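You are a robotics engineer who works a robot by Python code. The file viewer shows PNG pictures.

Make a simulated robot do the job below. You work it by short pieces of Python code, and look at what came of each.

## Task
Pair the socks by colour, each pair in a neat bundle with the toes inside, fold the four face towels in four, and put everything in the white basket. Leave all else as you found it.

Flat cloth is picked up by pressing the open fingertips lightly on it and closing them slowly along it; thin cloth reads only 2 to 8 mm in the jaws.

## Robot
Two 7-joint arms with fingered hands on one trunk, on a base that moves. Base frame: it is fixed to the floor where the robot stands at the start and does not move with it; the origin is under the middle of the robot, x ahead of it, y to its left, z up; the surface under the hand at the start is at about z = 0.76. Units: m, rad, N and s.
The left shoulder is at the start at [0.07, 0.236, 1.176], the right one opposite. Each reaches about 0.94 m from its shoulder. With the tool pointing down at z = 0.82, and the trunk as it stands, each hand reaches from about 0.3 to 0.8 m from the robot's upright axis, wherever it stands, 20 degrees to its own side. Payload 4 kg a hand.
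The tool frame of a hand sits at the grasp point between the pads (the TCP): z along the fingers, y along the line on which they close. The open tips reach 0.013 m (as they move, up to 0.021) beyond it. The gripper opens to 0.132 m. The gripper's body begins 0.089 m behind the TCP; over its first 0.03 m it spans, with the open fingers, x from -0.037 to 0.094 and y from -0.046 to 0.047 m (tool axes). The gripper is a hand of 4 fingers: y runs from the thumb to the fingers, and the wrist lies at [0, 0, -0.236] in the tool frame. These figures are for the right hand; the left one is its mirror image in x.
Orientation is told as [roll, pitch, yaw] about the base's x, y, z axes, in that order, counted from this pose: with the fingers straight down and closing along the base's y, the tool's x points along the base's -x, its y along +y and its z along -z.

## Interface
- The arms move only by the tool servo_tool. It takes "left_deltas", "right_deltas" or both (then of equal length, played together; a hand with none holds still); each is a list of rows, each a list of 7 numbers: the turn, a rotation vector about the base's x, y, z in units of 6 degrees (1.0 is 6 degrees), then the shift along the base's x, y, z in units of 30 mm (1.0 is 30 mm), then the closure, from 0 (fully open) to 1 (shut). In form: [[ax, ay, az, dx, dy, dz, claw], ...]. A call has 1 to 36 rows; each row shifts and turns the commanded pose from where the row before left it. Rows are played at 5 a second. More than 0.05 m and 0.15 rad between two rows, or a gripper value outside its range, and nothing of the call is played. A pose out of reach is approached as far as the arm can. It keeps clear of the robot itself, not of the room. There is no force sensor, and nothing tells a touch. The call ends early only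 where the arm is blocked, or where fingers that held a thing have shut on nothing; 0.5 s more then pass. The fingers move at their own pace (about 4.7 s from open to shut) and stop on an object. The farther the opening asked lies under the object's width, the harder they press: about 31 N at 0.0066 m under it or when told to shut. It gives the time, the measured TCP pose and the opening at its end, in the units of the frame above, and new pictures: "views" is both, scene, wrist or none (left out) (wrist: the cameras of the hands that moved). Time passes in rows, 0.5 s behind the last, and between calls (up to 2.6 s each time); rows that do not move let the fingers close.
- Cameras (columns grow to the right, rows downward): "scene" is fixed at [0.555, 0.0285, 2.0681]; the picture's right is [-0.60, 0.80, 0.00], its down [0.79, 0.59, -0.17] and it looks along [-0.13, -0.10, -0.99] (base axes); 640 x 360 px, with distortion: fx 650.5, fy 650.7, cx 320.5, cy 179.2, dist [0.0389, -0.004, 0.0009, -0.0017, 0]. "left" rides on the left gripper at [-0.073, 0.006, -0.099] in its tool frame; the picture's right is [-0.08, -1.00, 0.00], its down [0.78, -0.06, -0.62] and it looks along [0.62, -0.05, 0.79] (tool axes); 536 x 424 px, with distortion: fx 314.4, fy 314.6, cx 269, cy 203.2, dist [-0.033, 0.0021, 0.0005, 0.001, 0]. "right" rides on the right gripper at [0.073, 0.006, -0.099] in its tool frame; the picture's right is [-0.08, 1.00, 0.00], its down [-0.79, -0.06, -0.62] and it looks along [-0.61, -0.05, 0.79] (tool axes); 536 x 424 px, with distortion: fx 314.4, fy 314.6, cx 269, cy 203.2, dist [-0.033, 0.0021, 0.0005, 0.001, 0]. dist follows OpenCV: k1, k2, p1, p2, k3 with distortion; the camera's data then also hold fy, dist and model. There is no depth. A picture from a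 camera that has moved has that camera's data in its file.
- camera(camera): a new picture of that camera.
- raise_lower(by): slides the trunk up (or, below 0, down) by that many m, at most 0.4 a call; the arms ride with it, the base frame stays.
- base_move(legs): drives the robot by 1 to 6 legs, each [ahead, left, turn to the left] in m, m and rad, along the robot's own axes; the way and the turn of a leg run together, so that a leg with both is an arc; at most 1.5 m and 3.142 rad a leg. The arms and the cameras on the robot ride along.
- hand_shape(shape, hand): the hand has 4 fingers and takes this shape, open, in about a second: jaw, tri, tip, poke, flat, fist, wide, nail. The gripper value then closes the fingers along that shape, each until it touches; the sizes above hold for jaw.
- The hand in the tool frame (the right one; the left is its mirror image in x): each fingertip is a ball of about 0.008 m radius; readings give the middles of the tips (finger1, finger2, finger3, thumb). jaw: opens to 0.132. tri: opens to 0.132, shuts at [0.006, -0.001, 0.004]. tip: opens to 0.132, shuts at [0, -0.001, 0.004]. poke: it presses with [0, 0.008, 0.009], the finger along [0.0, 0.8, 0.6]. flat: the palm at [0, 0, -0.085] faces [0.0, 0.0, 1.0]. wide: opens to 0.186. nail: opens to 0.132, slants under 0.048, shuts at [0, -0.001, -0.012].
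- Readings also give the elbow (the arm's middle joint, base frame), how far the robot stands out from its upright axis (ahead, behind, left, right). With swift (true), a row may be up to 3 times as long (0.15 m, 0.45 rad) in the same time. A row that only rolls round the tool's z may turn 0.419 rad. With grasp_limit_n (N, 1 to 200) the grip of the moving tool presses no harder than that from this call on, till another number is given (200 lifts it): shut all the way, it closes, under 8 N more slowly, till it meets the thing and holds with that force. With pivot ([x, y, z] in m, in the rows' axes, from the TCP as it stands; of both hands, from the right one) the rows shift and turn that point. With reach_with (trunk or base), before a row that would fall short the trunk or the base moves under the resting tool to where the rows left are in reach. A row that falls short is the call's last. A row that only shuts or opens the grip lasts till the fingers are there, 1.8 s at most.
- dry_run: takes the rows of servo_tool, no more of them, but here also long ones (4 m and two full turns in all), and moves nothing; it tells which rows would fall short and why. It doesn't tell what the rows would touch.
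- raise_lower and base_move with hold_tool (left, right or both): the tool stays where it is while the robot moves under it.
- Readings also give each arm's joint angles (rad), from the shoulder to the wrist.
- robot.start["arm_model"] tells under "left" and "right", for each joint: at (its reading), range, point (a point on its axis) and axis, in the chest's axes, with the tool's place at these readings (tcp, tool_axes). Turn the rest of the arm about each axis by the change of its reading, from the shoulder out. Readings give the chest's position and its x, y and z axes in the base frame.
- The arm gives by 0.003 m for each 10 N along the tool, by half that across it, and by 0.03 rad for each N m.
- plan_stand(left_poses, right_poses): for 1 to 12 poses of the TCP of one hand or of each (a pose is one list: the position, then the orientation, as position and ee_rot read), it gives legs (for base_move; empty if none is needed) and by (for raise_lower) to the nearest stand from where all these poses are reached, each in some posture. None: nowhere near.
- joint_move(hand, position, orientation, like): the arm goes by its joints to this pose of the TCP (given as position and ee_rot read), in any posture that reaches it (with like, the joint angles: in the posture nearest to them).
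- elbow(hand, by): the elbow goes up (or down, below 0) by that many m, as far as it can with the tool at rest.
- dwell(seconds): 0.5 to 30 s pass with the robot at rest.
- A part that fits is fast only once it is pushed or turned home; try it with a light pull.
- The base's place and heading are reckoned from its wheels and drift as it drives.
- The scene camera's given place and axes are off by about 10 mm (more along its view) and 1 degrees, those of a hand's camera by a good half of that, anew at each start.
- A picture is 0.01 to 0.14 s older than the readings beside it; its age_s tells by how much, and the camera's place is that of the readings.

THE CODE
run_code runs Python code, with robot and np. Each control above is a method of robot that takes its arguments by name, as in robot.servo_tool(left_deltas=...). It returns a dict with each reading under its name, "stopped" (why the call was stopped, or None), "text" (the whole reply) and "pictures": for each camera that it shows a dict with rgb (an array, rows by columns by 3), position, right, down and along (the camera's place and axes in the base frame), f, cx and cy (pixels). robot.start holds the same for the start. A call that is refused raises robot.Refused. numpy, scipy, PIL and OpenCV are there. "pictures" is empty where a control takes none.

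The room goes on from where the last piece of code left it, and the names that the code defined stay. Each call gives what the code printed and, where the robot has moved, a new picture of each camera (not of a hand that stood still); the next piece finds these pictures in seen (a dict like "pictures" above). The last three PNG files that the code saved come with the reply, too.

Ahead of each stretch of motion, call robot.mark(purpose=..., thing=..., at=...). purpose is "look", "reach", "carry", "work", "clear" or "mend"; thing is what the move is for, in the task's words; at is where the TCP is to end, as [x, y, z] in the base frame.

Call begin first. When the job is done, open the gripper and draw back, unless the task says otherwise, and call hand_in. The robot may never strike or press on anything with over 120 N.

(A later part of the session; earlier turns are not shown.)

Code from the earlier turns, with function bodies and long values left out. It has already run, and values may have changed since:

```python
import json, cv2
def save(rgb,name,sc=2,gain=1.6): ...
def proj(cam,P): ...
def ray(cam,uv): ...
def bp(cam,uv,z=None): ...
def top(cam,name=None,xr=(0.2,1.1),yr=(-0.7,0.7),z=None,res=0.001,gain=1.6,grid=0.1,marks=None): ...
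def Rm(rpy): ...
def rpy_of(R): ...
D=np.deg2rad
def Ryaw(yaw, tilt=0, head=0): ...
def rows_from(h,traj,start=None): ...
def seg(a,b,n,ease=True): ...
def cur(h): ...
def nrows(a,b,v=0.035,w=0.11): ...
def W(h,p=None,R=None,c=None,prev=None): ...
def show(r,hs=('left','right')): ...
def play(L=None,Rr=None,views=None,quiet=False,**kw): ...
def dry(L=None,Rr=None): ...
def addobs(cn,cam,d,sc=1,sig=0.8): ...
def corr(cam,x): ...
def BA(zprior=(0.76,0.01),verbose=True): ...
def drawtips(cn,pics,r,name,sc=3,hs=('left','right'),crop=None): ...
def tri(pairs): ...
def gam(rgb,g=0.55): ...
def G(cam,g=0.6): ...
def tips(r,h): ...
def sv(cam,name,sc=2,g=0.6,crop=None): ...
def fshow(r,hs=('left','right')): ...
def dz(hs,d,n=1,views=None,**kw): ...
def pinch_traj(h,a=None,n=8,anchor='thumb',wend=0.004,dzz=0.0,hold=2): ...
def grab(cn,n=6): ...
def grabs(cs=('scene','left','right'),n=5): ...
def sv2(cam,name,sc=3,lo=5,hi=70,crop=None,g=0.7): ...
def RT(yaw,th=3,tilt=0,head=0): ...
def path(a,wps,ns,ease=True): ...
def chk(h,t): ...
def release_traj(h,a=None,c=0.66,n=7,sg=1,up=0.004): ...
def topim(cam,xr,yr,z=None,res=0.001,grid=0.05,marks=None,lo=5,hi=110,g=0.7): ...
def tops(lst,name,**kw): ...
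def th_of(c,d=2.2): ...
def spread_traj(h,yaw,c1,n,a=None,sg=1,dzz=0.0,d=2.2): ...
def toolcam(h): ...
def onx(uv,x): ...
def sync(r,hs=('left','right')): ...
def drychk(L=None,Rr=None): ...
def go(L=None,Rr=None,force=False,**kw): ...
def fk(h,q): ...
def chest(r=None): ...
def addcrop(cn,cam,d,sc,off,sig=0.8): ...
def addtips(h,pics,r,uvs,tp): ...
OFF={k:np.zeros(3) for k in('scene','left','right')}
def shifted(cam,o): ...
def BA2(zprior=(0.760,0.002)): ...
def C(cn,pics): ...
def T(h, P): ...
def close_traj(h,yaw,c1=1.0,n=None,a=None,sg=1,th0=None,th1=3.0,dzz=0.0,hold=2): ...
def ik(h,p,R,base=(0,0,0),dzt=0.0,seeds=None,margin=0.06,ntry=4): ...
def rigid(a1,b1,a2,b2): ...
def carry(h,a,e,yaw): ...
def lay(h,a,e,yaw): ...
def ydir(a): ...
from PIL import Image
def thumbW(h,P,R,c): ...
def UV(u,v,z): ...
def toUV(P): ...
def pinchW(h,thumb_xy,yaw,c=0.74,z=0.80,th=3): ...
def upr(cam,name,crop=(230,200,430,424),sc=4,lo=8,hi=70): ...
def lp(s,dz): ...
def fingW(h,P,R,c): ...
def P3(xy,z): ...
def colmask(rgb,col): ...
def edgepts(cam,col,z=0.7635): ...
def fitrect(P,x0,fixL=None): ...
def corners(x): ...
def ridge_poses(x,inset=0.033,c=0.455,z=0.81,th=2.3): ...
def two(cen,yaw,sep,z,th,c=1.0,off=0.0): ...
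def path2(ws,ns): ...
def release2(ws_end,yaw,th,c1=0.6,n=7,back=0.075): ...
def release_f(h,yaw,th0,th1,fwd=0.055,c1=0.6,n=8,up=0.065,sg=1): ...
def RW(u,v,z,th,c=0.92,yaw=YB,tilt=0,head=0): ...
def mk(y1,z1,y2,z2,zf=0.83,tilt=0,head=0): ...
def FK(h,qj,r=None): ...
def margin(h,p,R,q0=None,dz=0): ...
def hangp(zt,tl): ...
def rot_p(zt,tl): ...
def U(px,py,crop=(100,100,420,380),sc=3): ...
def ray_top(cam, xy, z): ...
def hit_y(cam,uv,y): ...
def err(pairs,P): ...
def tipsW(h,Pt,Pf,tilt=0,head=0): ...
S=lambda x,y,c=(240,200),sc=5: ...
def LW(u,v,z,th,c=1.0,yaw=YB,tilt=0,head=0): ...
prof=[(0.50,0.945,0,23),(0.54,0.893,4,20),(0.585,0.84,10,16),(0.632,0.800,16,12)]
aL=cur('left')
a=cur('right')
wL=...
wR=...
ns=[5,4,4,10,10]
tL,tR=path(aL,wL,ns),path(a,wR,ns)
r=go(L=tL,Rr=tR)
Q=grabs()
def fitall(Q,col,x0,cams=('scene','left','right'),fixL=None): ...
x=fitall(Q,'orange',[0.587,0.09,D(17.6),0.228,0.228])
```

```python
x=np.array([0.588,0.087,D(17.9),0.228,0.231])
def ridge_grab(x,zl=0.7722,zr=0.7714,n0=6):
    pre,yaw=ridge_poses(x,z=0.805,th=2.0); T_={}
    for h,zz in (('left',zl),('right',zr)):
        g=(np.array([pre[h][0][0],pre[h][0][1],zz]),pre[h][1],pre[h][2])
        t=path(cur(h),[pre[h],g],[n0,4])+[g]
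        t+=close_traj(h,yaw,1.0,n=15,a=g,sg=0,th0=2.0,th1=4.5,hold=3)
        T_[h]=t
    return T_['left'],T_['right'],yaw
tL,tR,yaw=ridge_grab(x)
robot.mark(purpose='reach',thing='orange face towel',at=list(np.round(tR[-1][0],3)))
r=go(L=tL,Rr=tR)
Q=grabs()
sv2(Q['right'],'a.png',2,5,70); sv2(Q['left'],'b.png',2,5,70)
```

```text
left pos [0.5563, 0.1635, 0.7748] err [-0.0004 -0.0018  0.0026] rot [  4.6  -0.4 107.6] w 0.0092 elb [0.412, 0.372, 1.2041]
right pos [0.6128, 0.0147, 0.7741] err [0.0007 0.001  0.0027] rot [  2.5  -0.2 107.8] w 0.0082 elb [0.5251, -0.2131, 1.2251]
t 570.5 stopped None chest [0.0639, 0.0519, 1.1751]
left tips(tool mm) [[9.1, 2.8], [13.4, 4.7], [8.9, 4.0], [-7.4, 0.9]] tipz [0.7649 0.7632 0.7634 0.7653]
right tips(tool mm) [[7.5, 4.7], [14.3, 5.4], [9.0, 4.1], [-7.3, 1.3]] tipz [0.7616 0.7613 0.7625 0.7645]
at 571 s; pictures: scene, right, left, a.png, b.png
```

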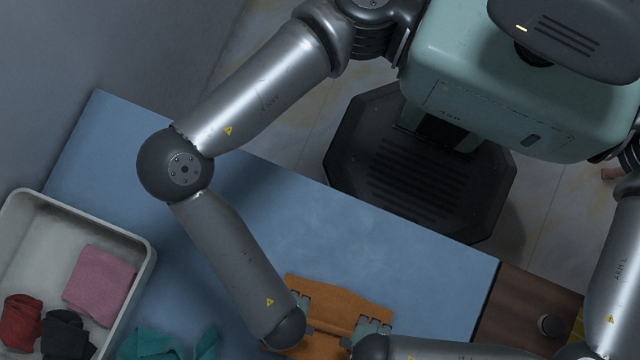

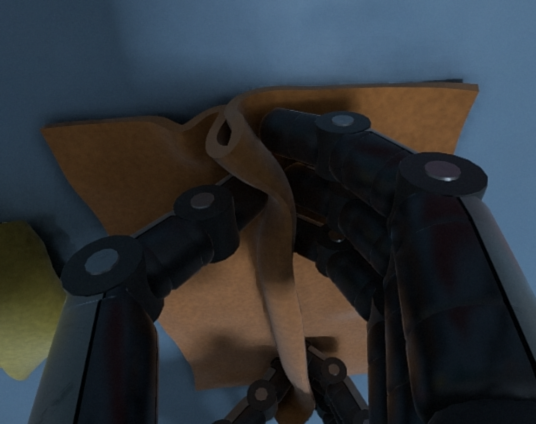

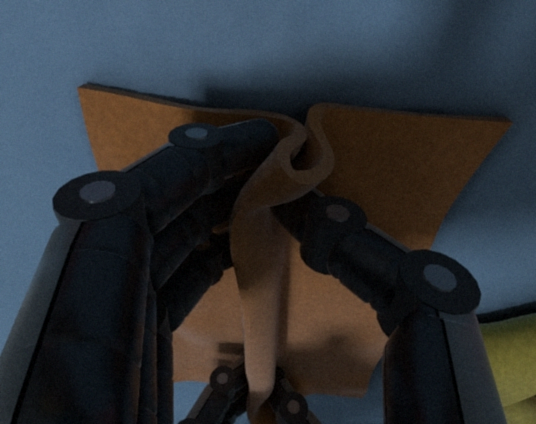

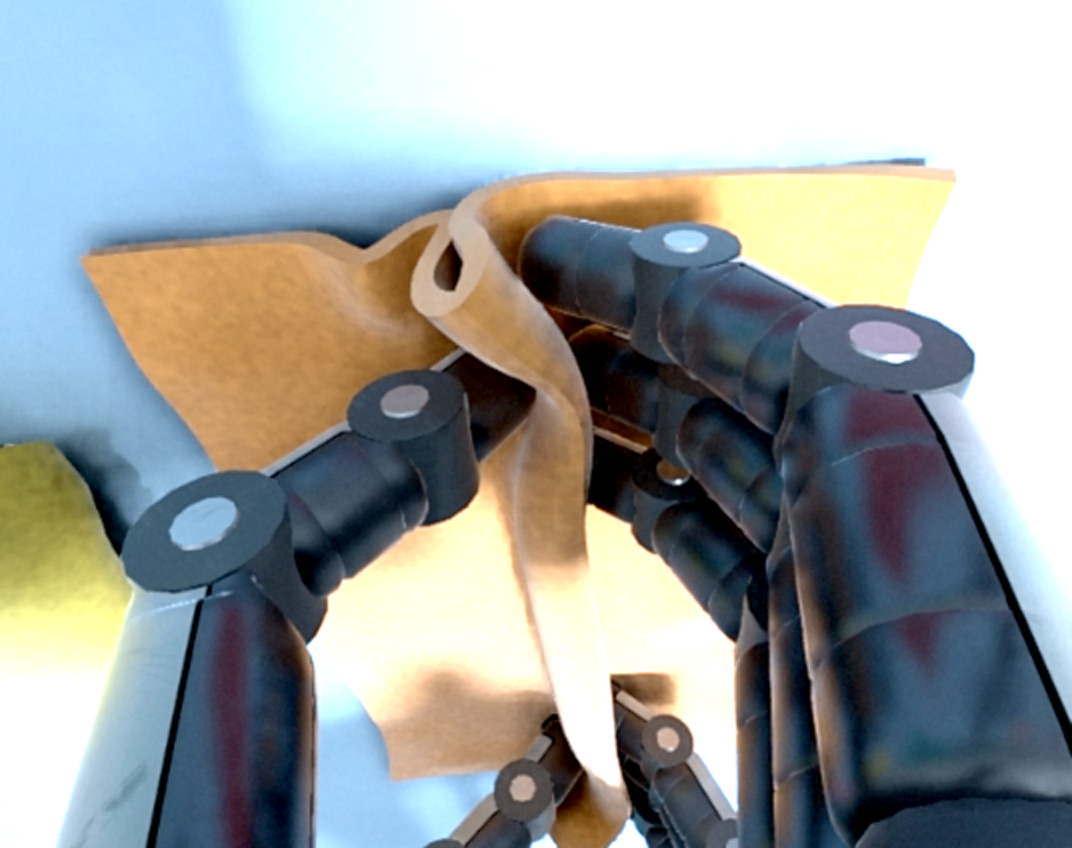

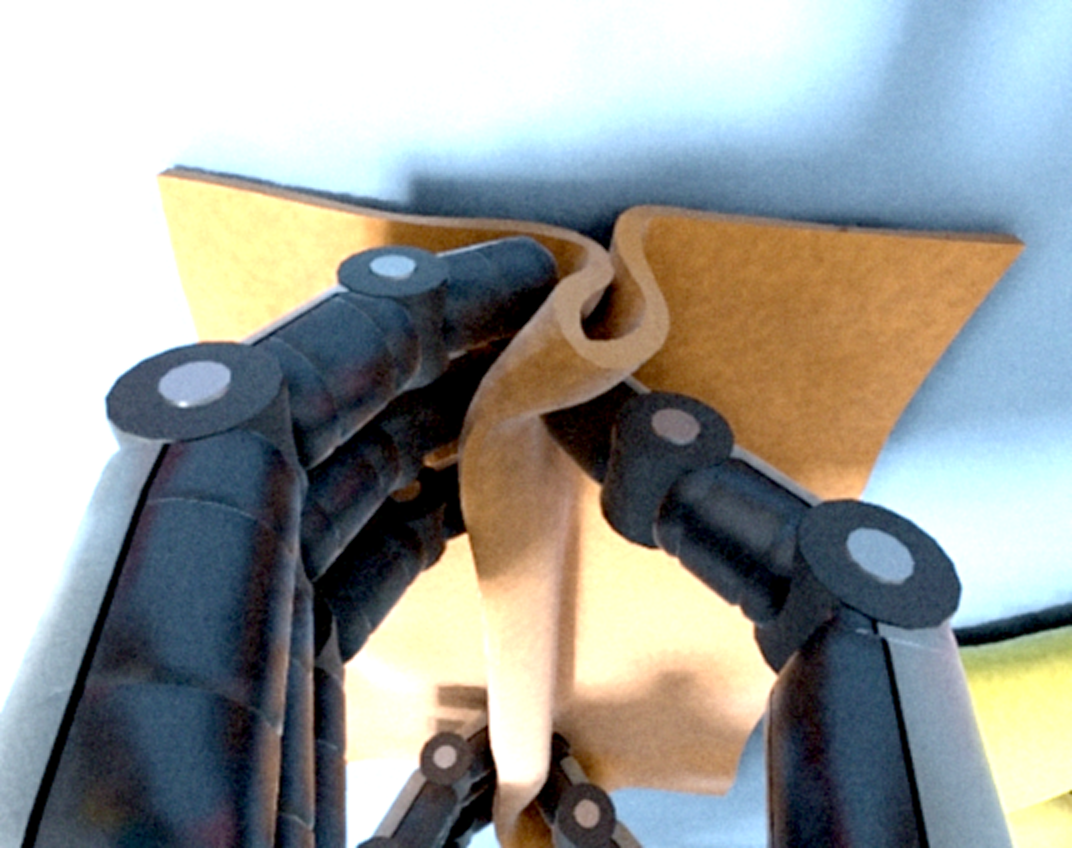

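```python
def legs(r,h,Q,pn,pf,yaw):
    cam=C(h,Q); P=bp(cam,np.array([pn,pf])/2-0.25,0.7645); t=tips(r,h)+OFF[h]; m=(t[1]+t[3])/2
    e1=np.array([np.cos(D(yaw-90)),np.sin(D(yaw-90)),0]); e2=np.array([-e1[1],e1[0],0])
    print(h,'near',((P[0]-m)@e1).round(4),'far',((P[1]-m)@e1).round(4),'side',((P-m)@e2).round(4),'mid',m.round(4))
legs(r,'left',Q,(160,175),(1023,242),yaw); legs(r,'right',Q,(955,178),(83,258),yaw)
```

```text
left near -0.0698 far 0.078 side [0.0339 0.0367] mid [0.5589 0.162  0.7724]
right near -0.0748 far 0.0822 side [-0.0294 -0.0301] mid [0.6104 0.0074 0.7706]
at 571 s; pictures: none, as the robot has not moved
```

```python
def fold1_lay(cen0,yaw0,H,yaw,sep):
    dd=np.array([np.cos(D(yaw+90)),np.sin(D(yaw+90))]); H=np.array(H[:2]); cen0=np.array(cen0[:2])
    ws=[two(cen0+(H-cen0)*0.25,yaw0+(yaw-yaw0)*0.2,sep,0.825,2),two(H-dd*0.008,yaw,sep,0.872,-6)]
    up=path2(ws,[4,5])
    ws2=[two(H+dd*o,yaw,sep,z,th) for o,z,th in ((-0.005,0.868,-12),(0.022,0.838,-22),(0.06,0.808,-30),(0.095,0.792,-33))]
    return up,ws2
sep=0.231-0.066
up,ws2=fold1_lay(x[:2],yaw,UV(0.60,-0.085,0),104,sep)
robot.mark(purpose='work',thing='orange face towel',at=list(np.round(ws2[-1]['right'][0],3)))
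r=go(L=up[0],Rr=up[1])
Q=grabs(('left','right'))
sv2(Q['right'],'a.png',2,5,70); sv2(Q['left'],'b.png',2,5,70)
```

```text
left pos [0.5857, 0.1372, 0.8733] err [-0.0004 -0.0023  0.0013] rot [ -5.6  -0.5 104. ] w 0.0027 elb [0.4031, 0.357, 1.2689]
right pos [0.6315, -0.0151, 0.8713] err [0.0008 0.0001 0.0005] rot [ -8.1  -0.3 103.9] w 0.0068 elb [0.4951, -0.2782, 1.2808]
t 573.1 stopped None chest [0.0648, 0.0513, 1.1758]
left tips(tool mm) [[5.7, 3.3], [13.3, 6.2], [6.1, 4.0], [-7.0, 2.0]] tipz [0.8617 0.8578 0.8605 0.864 ]
right tips(tool mm) [[6.7, 3.6], [13.1, 5.8], [7.4, 3.8], [-9.2, 1.4]] tipz [0.8587 0.8557 0.8586 0.8632]
at 574 s; pictures: scene, right, left, a.png, b.png
```

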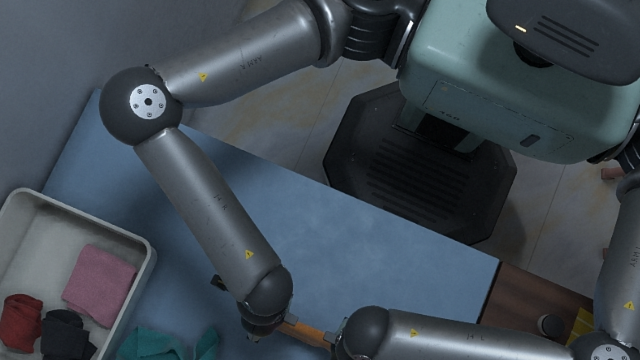

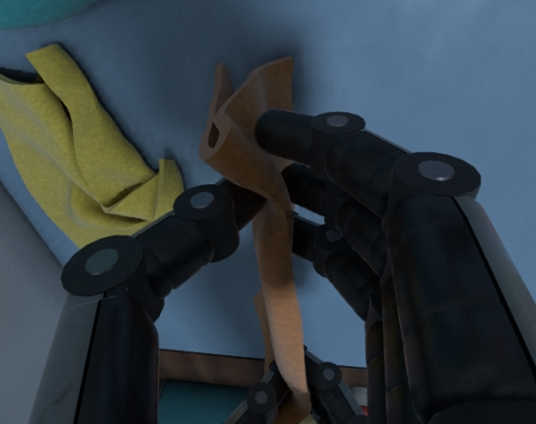

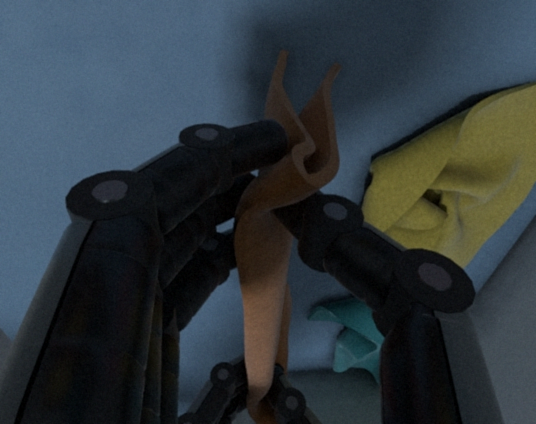

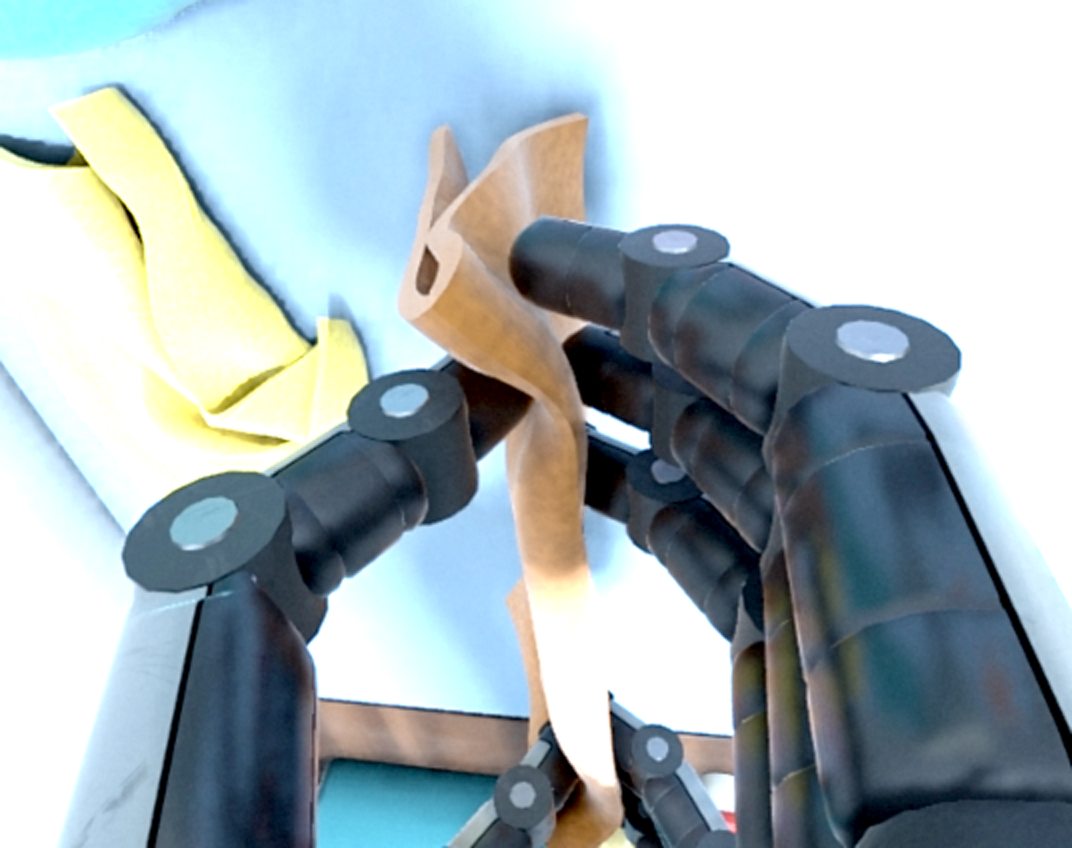

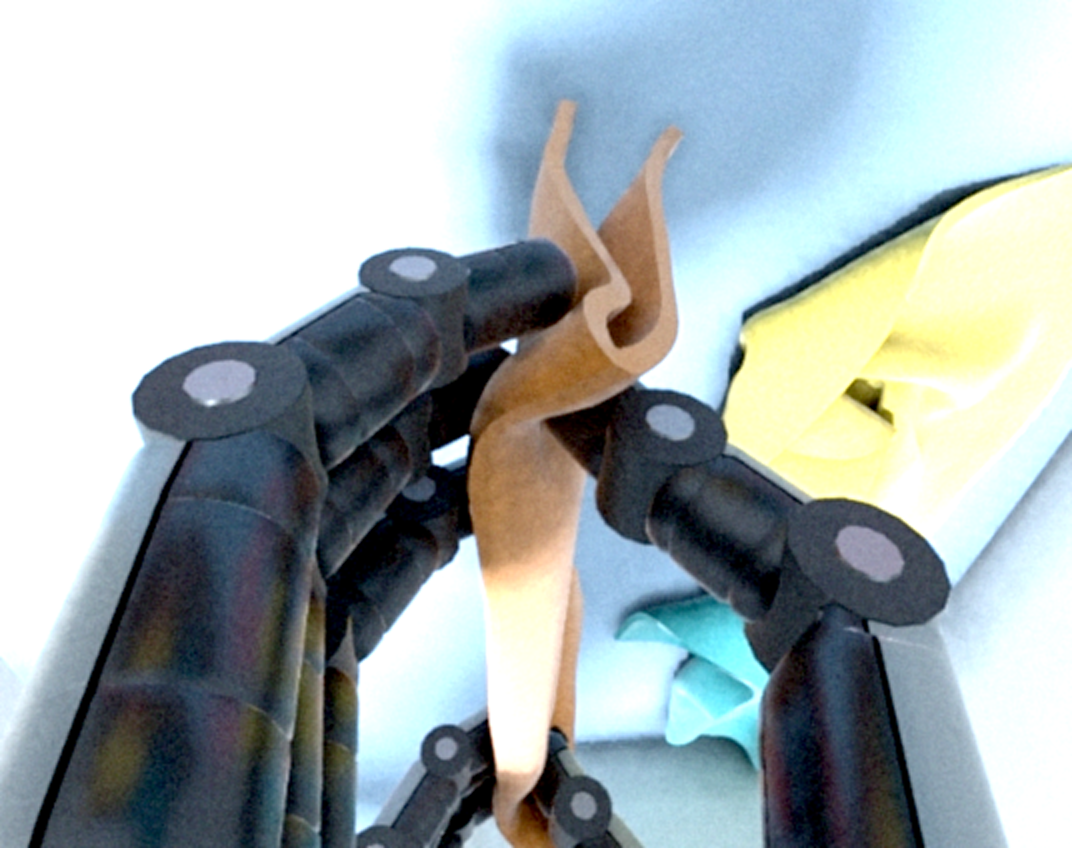

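```python
H=UV(0.60,-0.085,0)[:2]; yaw=104; dd=np.array([np.cos(D(yaw+90)),np.sin(D(yaw+90))])
PROF1=((0.008,0.847,-18),(0.045,0.831,-25),(0.08,0.809,-30),(0.112,0.792,-33))
ws2=[two(H+dd*o,yaw,sep,z,th) for o,z,th in PROF1]
tL,tR=path2(ws2,[3,4,3,4])
r=go(L=tL,Rr=tR)
Q=grabs()
sv2(Q['right'],'a.png',2,5,70); sv2(Q['left'],'b.png',2,5,70)
```

```text
left pos [0.469, 0.1084, 0.7935] err [-0.0007 -0.002   0.0015] rot [-3.26e+01 -1.00e-01  1.04e+02] w 0.0024 elb [0.412, 0.2519, 1.2431]
right pos [0.5143, -0.0441, 0.791] err [0.     0.0002 0.0002] rot [-35.2  -0.2 104.2] w 0.0061 elb [0.505, -0.296, 1.1809]
t 577.3 stopped None chest [0.0638, 0.0511, 1.1762]
left tips(tool mm) [[5.1, 2.9], [13.3, 6.2], [6.1, 4.0], [-7.0, 2.0]] tipz [0.7804 0.7731 0.7788 0.7876]
right tips(tool mm) [[6.1, 3.3], [13.1, 5.8], [7.4, 3.8], [-7.4, 1.6]] tipz [0.7767 0.7707 0.7757 0.786 ]
at 577 s; pictures: scene, right, left, a.png, b.png
```

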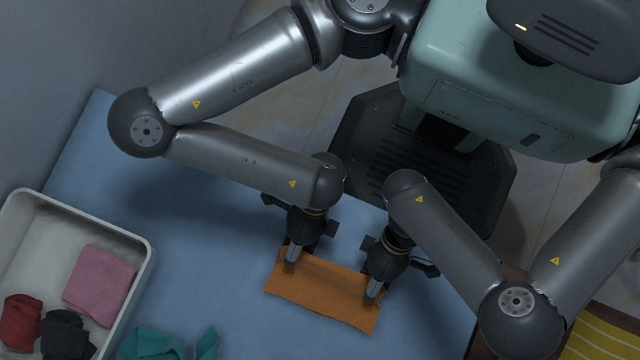

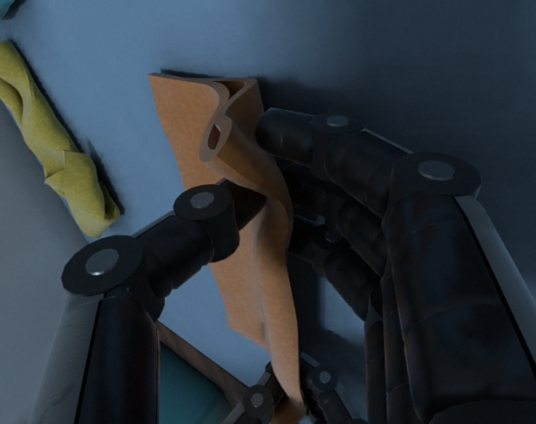

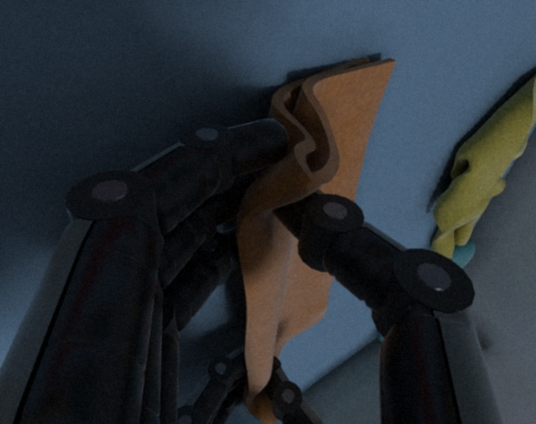

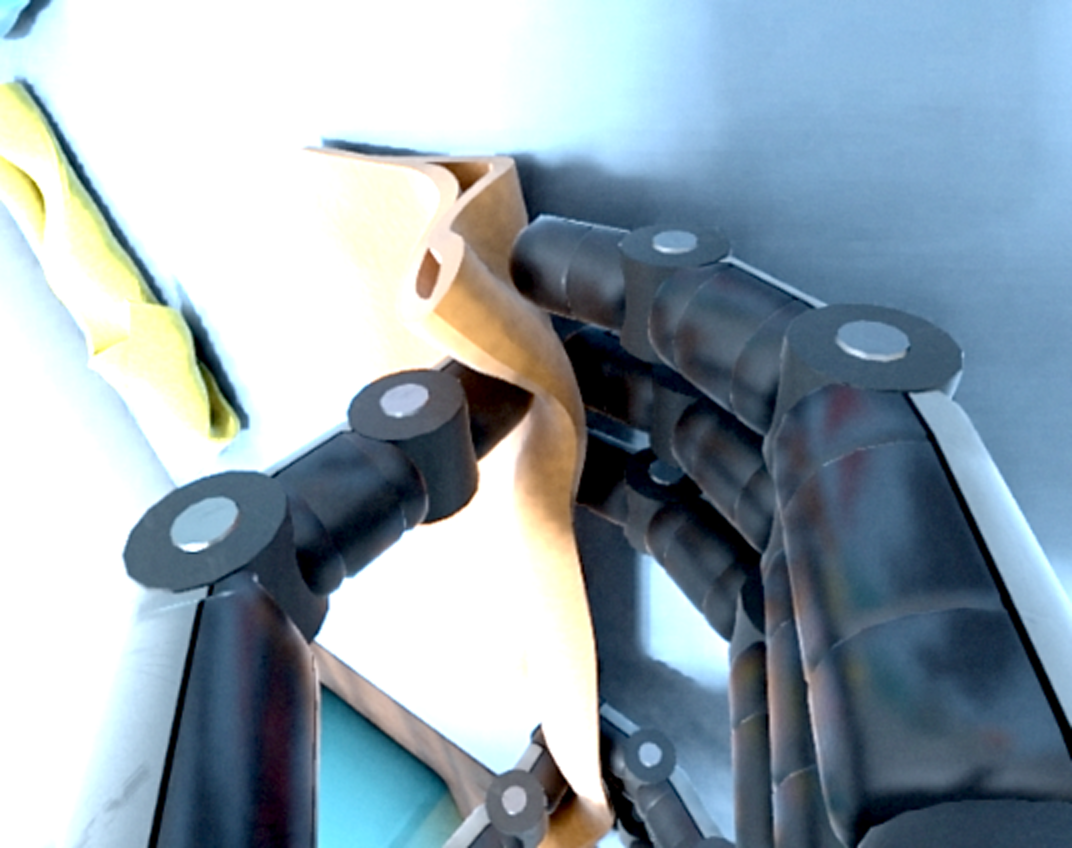

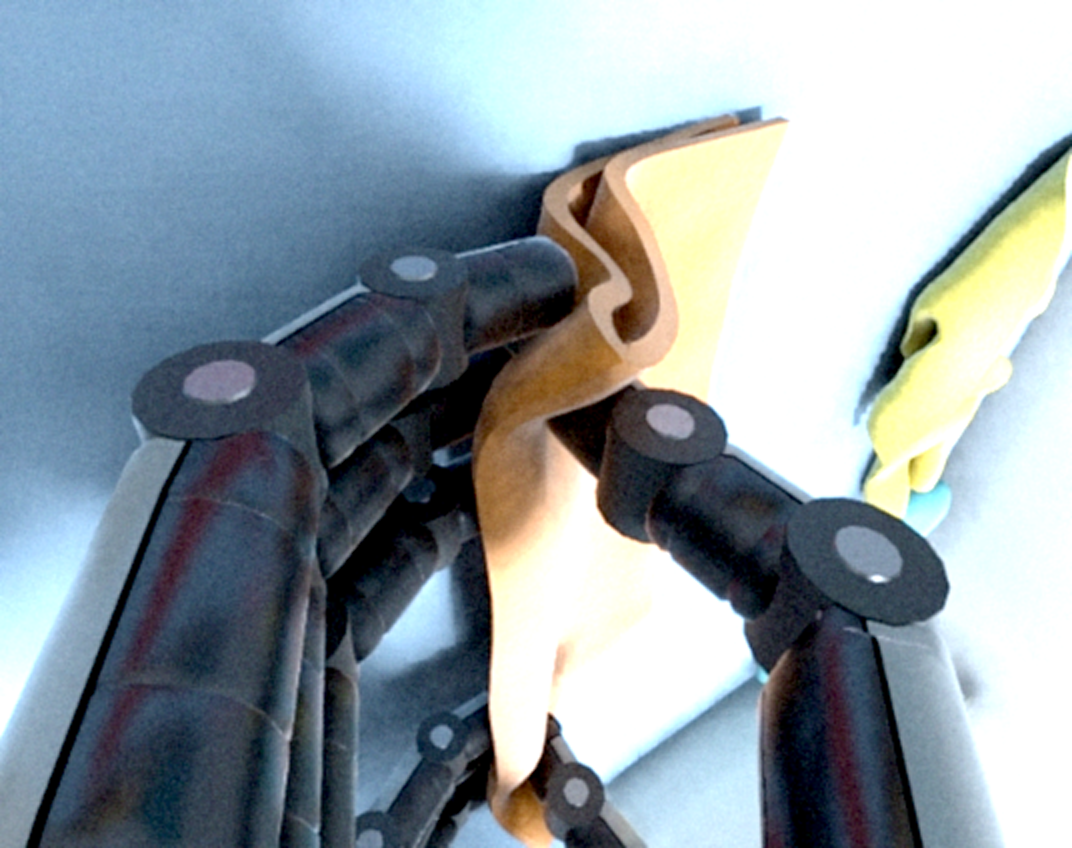

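```python
tL=release_f('left',yaw,-33,-15); tR=release_f('right',yaw,-33,-15)
tL+=path(tL[-1],[LW(0.52,0.08,0.875,2,0.45,104)],[5])
tR+=path(tR[-1],[RW(0.52,-0.19,0.875,2,0.38,75)],[5])
robot.mark(purpose='clear',thing='orange face towel',at=list(np.round(tR[-1][0],3)))
r=go(L=tL,Rr=tR)
Q=grabs()
sv2(Q['right'],'a.png',2,5,90); sv2(Q['left'],'b.png',2,5,90); tops((('scene',Q),('left',Q),('right',Q)),'c.png',xr=(0.40,0.68),yr=(-0.12,0.20),res=0.0006,z=0.768,hi=100)
```

```text
left pos [0.4813, 0.1979, 0.8753] err [-0.0007 -0.0013  0.0013] rot [  2.2  -0.3 103.8] w 0.068 elb [0.37, 0.4398, 1.2888]
right pos [0.55, -0.0573, 0.8738] err [0.0003 0.0006 0.0008] rot [-0.1 -0.2 75.2] w 0.0711 elb [0.4772, -0.3218, 1.2709]
t 581.3 stopped None chest [0.0643, 0.0522, 1.175]
left tips(tool mm) [[42.5, 6.1], [42.3, 5.3], [42.7, 5.8], [-42.9, 3.5]] tipz [0.8629 0.8636 0.863  0.8622]
right tips(tool mm) [[44.0, 5.0], [43.1, 5.8], [43.7, 4.8], [-43.6, 4.3]] tipz [0.8606 0.8599 0.861  0.8616]
at 581 s; pictures: scene, right, left, a.png, b.png, c.png
```

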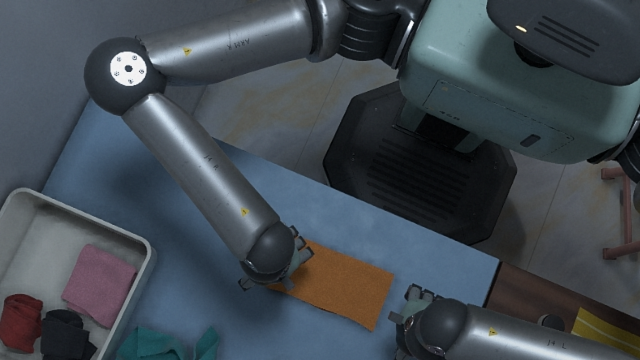

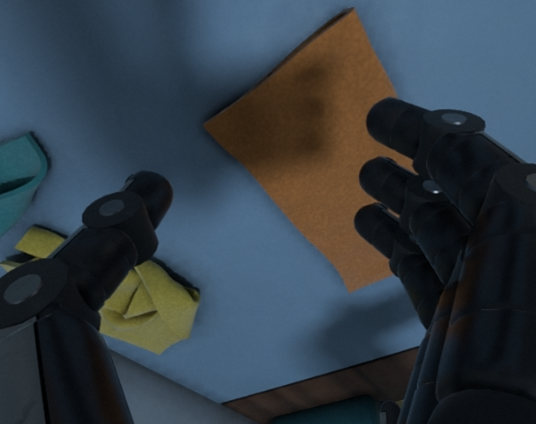

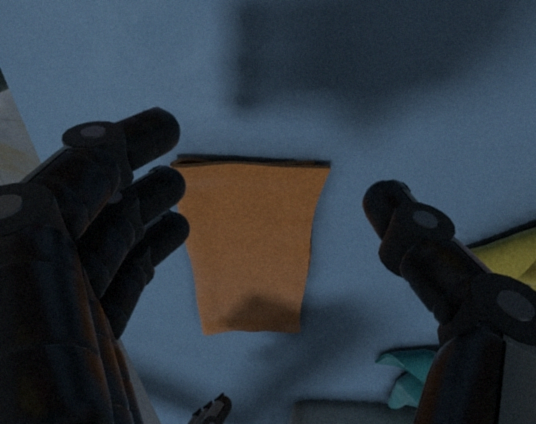

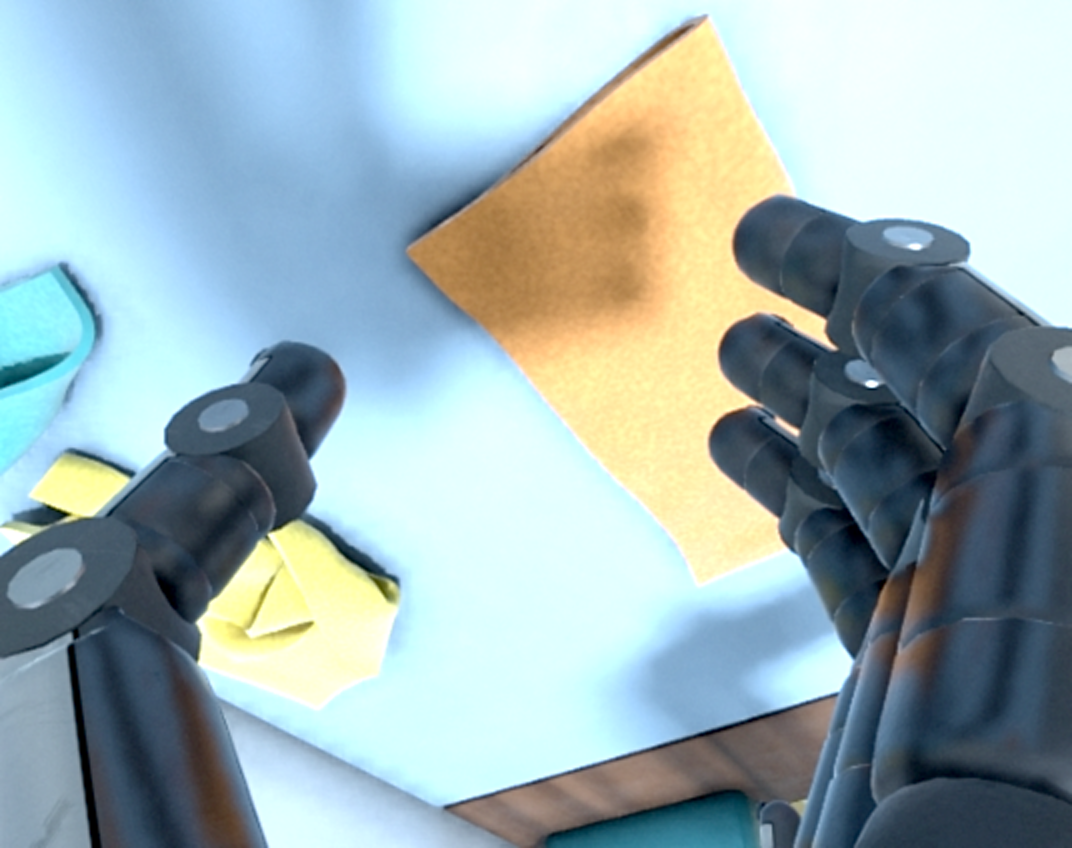

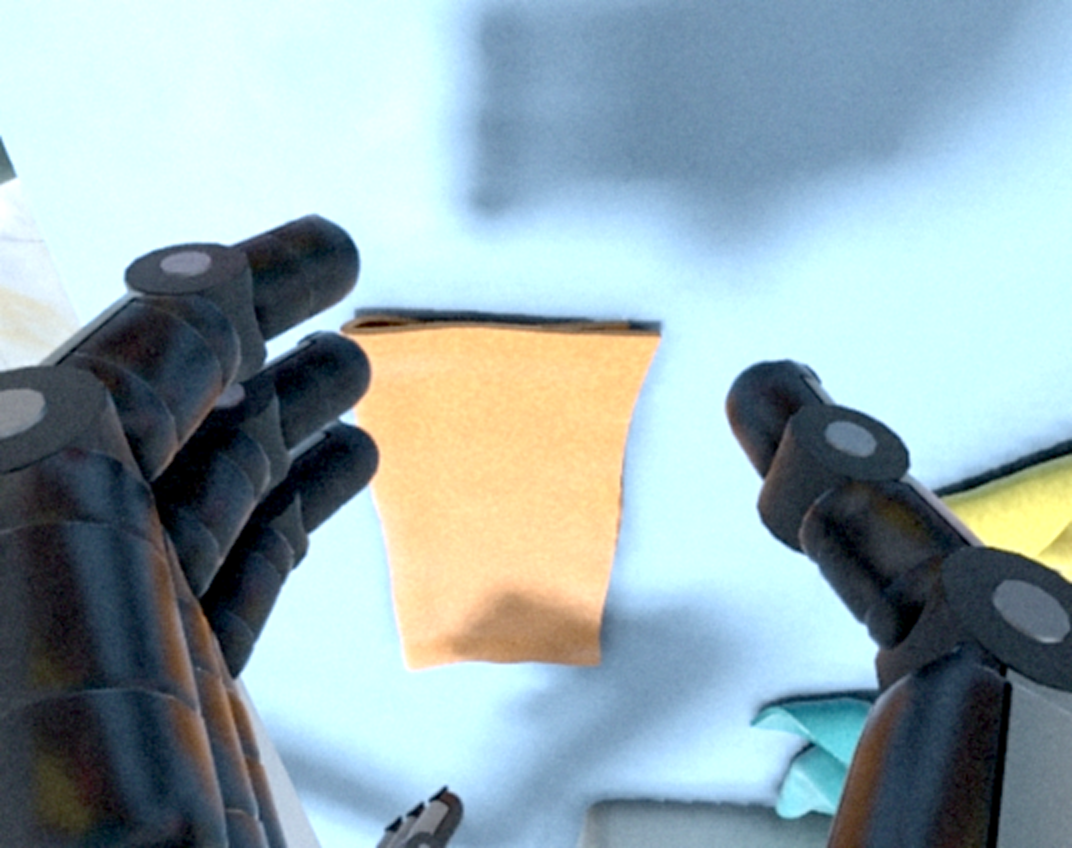

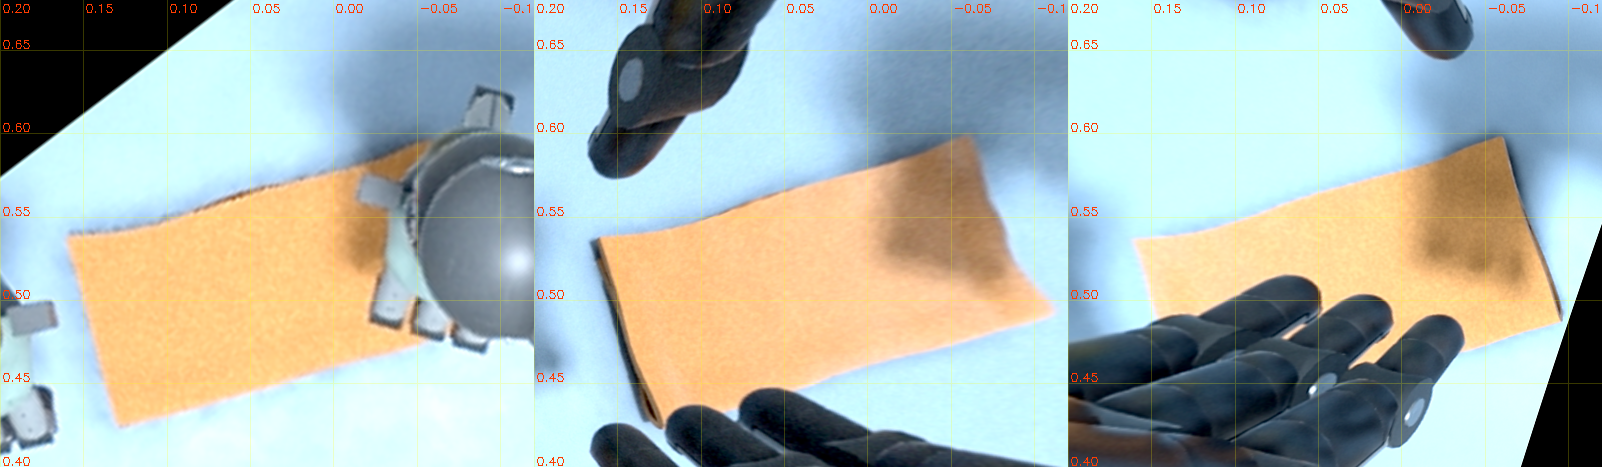

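```python
def fold2_grab(cen,head,n0=8,shift=0.002,z=0.7745,c1=0.935):
    yaw=head-90; e=np.array([np.cos(D(head)),np.sin(D(head))]); P=np.array(cen)-e*shift
    q=T('right',(P[0],P[1],z)); q[2]=z
    g=(q,RT(yaw,1.8),0.38); pre=(q+np.array([0,0,0.035]),g[1],0.38)
    t=path(cur('right'),[pre,g],[n0,4])+[g]
    return t+close_traj('right',yaw,c1,n=15,a=g,sg=0,th0=1.8,th1=4.0,hold=3),yaw
xs=fitall(Q,'orange',[0.512,0.033,D(15.3),0.114,0.228])
tR,yaw2=fold2_grab((0.5125,0.033),105.3,n0=9)
robot.mark(purpose='reach',thing='orange face towel',at=list(np.round(tR[-1][0],3)))
r=go(Rr=tR)
Q=grabs()
sv2(Q['right'],'a.png',2,5,70); sv2(Q['left'],'b.png',2,5,80)
```

```text
{'scene': 299, 'left': 271, 'right': 360} fit [0.5108 0.0289 0.2859 0.1169 0.2427] deg 16.4 res 0.0009
right pos [0.5129, 0.038, 0.7761] err [0.0001 0.0015 0.0016] rot [ 2.1 -0.1 15.1] w 0.0163 elb [0.524, -0.233, 1.2]
t 587.9 stopped None chest [0.0638, 0.0523, 1.1755]
right tips(tool mm) [[14.2, 1.9], [17.1, 3.5], [14.0, 4.5], [-8.6, 1.0]] tipz [0.7667 0.7652 0.7642 0.7668]
at 588 s; pictures: scene, right, a.png, b.png
```

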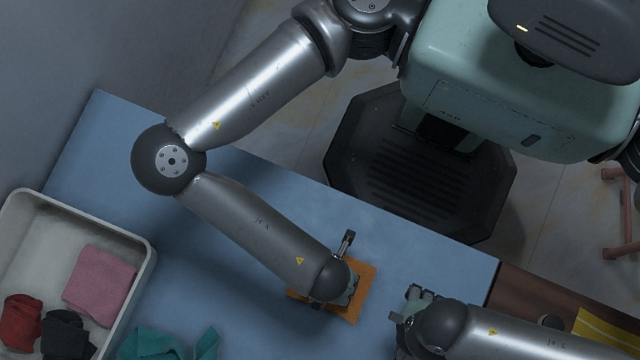

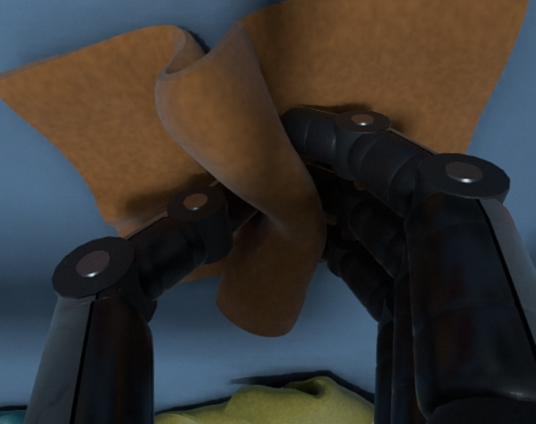

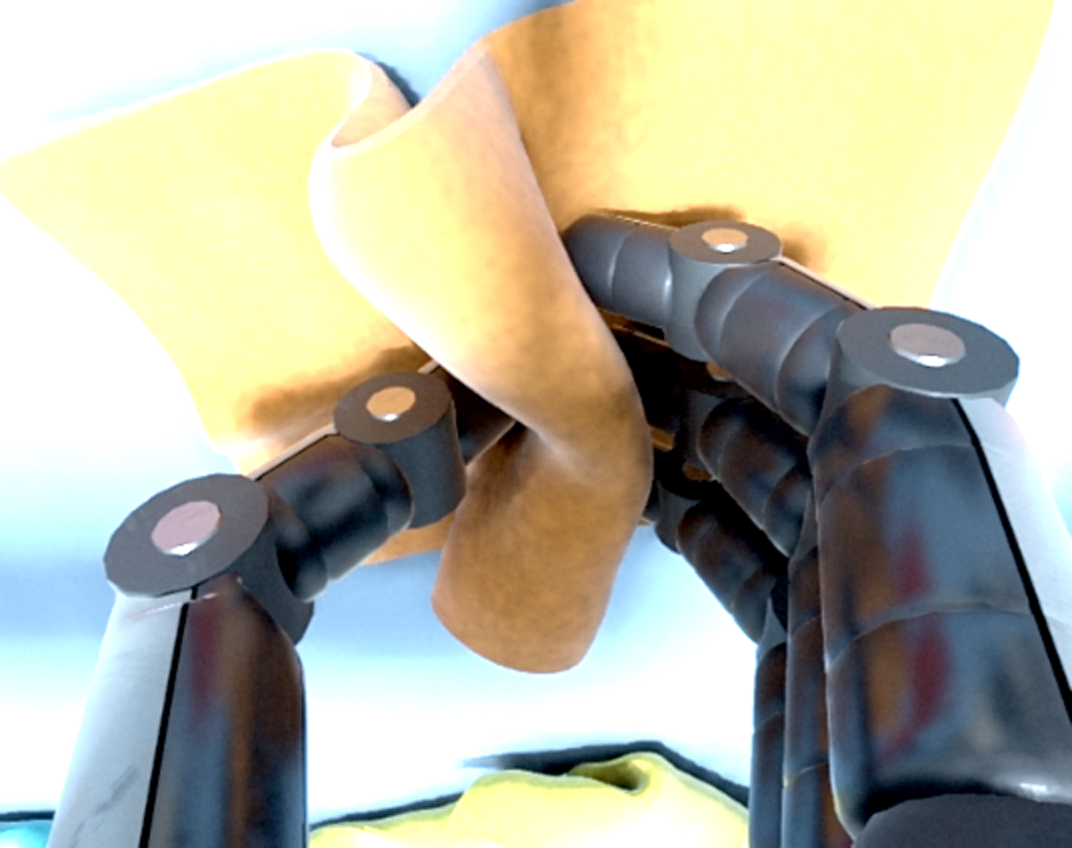

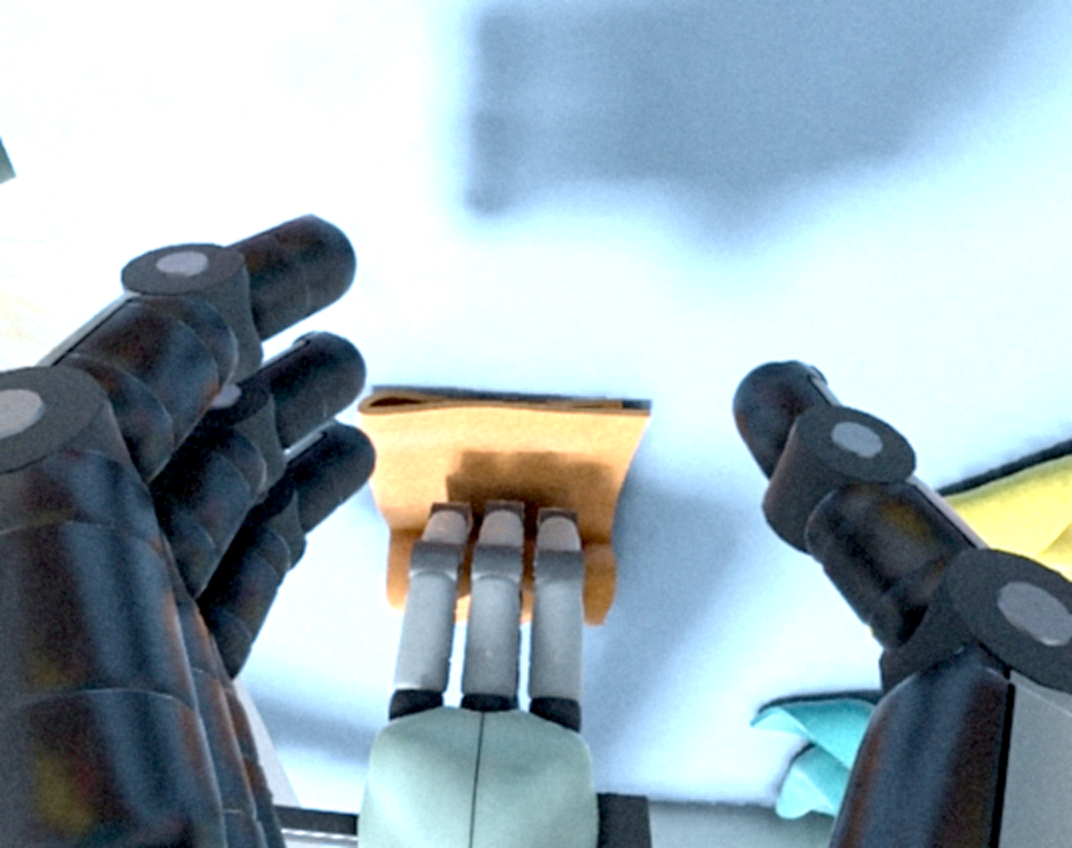

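```python
def uvtop(cam,ur,vr,z,res=0.0005,lo=5,hi=120,g=0.7,marks=()):
    us=np.arange(ur[1],ur[0],-res); vs=np.arange(vr[1],vr[0],-res); Uu,Vv=np.meshgrid(us,vs,indexing='ij'); a_=D(13.5)
    P=np.stack([Uu*np.cos(a_)-Vv*np.sin(a_),Uu*np.sin(a_)+Vv*np.cos(a_),np.full_like(Uu,z)],-1)
    uv=np.nan_to_num(proj(cam,P),nan=-10).astype(np.float32)
    src=(255*np.clip((cam['rgb'].astype(np.float32)-lo)/(hi-lo),0,1)**g).astype(np.uint8)
    im=cv2.remap(src,uv[...,0],uv[...,1],cv2.INTER_CUBIC); ov=im.copy()
    for u in np.arange(np.ceil(ur[0]/0.05)*0.05,ur[1],0.05):
        r_=int(round((ur[1]-u)/res)); cv2.line(ov,(0,r_),(im.shape[1],r_),(255,255,0),1); cv2.putText(im,'%.2f'%u,(2,r_-2),0,0.45,(255,0,0),1); cv2.putText(ov,'%.2f'%u,(2,r_-2),0,0.45,(255,0,0),1)
    for v in np.arange(np.ceil(vr[0]/0.05)*0.05,vr[1],0.05):
        c_=int(round((vr[1]-v)/res)); cv2.line(ov,(c_,0),(c_,im.shape[0]),(255,255,0),1); cv2.putText(im,'%.2f'%v,(c_+2,12),0,0.45,(255,0,0),1); cv2.putText(ov,'%.2f'%v,(c_+2,12),0,0.45,(255,0,0),1)
    im=cv2.addWeighted(ov,0.3,im,0.7,0)
    for m in marks: cv2.circle(im,(int((vr[1]-m[1])/res),int((ur[1]-m[0])/res)),4,(255,0,255),1)
    return im
Image.fromarray(uvtop(C('scene',Q),(0.55,0.92),(-0.74,-0.36),0.775,res=0.0004)).save('a.png')
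def RB(u,v,z,th,c=0.935,tilt=0):   # thumb toward the robot, wrist leaning left by tilt
    return RW(u,v,z,th,c,yaw=-76.5,tilt=tilt,head=-76.5)
for w in (RB(0.74,-0.605,0.90,18),RB(0.745,-0.605,0.842,20),RB(0.745,-0.605,0.842,20,tilt=6),RB(0.68,-0.605,0.813,10),RB(0.66,-0.605,0.808,-10),RB(0.66,-0.605,0.808,-10,tilt=6),RB(0.66,-0.605,0.808,0)):
    print(margin('right',w[0],w[1]))
```

```text
(np.float64(0.372), array([ 1.73,  0.78, -2.19,  0.45, -1.09,  0.58,  1.42]), np.float64(0.0))
(np.float64(0.471), array([ 1.61,  0.83, -2.09,  0.51, -0.96,  0.51,  1.48]), np.float64(0.0))
(np.float64(0.512), array([ 1.65,  0.9 , -2.05,  0.7 , -0.95,  0.29,  1.51]), np.float64(0.0))
(np.float64(0.398), array([ 1.65,  0.89, -2.17,  0.65, -1.07,  0.47,  1.48]), np.float64(0.0))
(np.float64(-0.528), array([ 1.35,  0.58, -3.09,  0.04, -0.33,  1.5 ,  2.24]), np.float64(0.0002))
(np.float64(-0.507), array([ 1.5 ,  0.52, -3.07,  0.28, -0.73,  1.25,  1.94]), np.float64(0.0))
(np.float64(-0.019), array([ 1.55,  0.65, -2.58,  0.33, -1.06,  0.93,  1.52]), np.float64(0.0))
at 588 s; pictures: a.png
```

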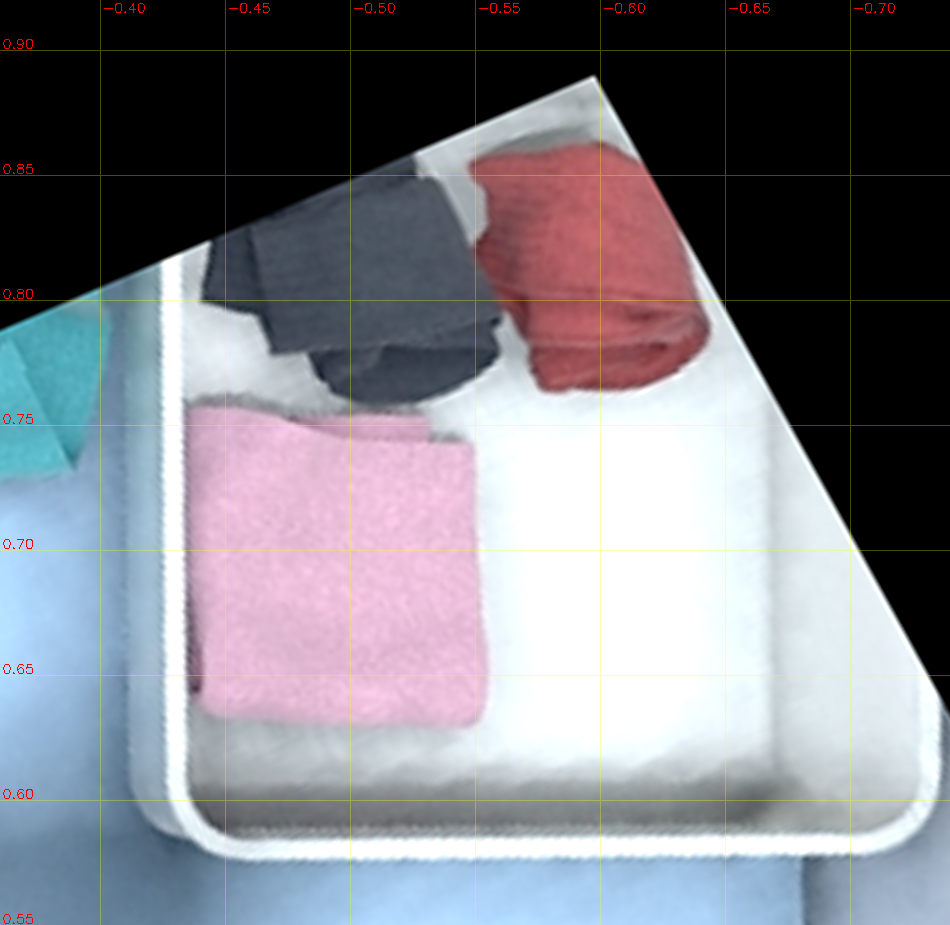

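```python
a=cur('right'); V=-0.610
def plan_right(V,dz=0.0,tl=5,c=0.935):
    carry=[RW(0.515,-0.10,0.84,3,c,yaw=8),RW(0.57,-0.27,0.95,8,c,yaw=-35),RW(0.66,-0.46,0.972,14,c,yaw=-70,tilt=tl,head=-76.5),RB(0.735,V+0.012,0.955,20,c,tl),RB(0.745,V,0.895+dz*0.5,21,c,tl),RB(0.748,V,0.845+dz,21,c,tl)]
    lay=[RB(0.740,V,0.832+dz,21,c,tl),RB(0.712,V,0.824+dz,17,c,tl),RB(0.688,V,0.813+dz,12,c,tl)]
    rel=[RB(0.681,V,0.796+dz,8,c,tl),RB(0.677,V,0.798+dz,5,0.80,tl),RB(0.674,V,0.805+dz,3,0.66,tl),RB(0.678,V,0.84+dz,6,0.62,tl+2),RB(0.675,V+0.03,0.905,12,0.55,tl+3)]
    return carry,lay,rel
carry,lay,rel=plan_right(V)
t1=path(a,carry,[4,7,6,5,4,4]); t2=path(t1[-1],lay,[2,4,3]); t3=path(t2[-1],rel,[3,3,3,3,4])
print(drychk(None,t1),drychk(None,t1[::2]+t2+t3))
for w in carry+lay+rel: print(margin('right',w[0],w[1])[:2])
```

```text
True True
(np.float64(0.423), array([ 1.95,  0.54, -2.14,  2.08, -1.04,  0.11,  1.58]))
(np.float64(0.277), array([ 2.31,  0.96, -2.29,  2.  , -1.19,  0.3 ,  1.82]))
(np.float64(0.218), array([ 2.29,  1.03, -2.35,  1.51, -1.25,  0.21,  1.87]))
(np.float64(0.348), array([ 1.97,  0.92, -2.22,  0.81, -1.12,  0.34,  1.53]))
(np.float64(0.449), array([ 1.78,  0.91, -2.12,  0.72, -1.02,  0.33,  1.5 ]))
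(np.float64(0.521), array([ 1.64,  0.89, -2.04,  0.66, -0.94,  0.32,  1.49]))
(np.float64(0.541), array([ 1.62,  0.93, -2.02,  0.72, -0.92,  0.29,  1.5 ]))
(np.float64(0.493), array([ 1.66,  0.96, -2.07,  0.79, -0.97,  0.28,  1.52]))
(np.float64(0.437), array([ 1.67,  0.94, -2.13,  0.78, -1.03,  0.31,  1.52]))
(np.float64(0.402), array([ 1.6 ,  0.85, -2.16,  0.64, -1.06,  0.39,  1.49]))
(np.float64(0.347), array([ 1.58,  0.77, -2.22,  0.49, -1.12,  0.49,  1.45]))
(np.float64(0.28), array([ 1.53,  0.68, -2.29,  0.32, -1.18,  0.61,  1.38]))
(np.float64(0.316), array([ 1.73,  0.85, -2.25,  0.69, -1.15,  0.38,  1.5 ]))
(np.float64(0.292), array([ 2.01,  1.02, -2.27,  1.11, -1.17,  0.19,  1.65]))
at 588 s; pictures: scene
```

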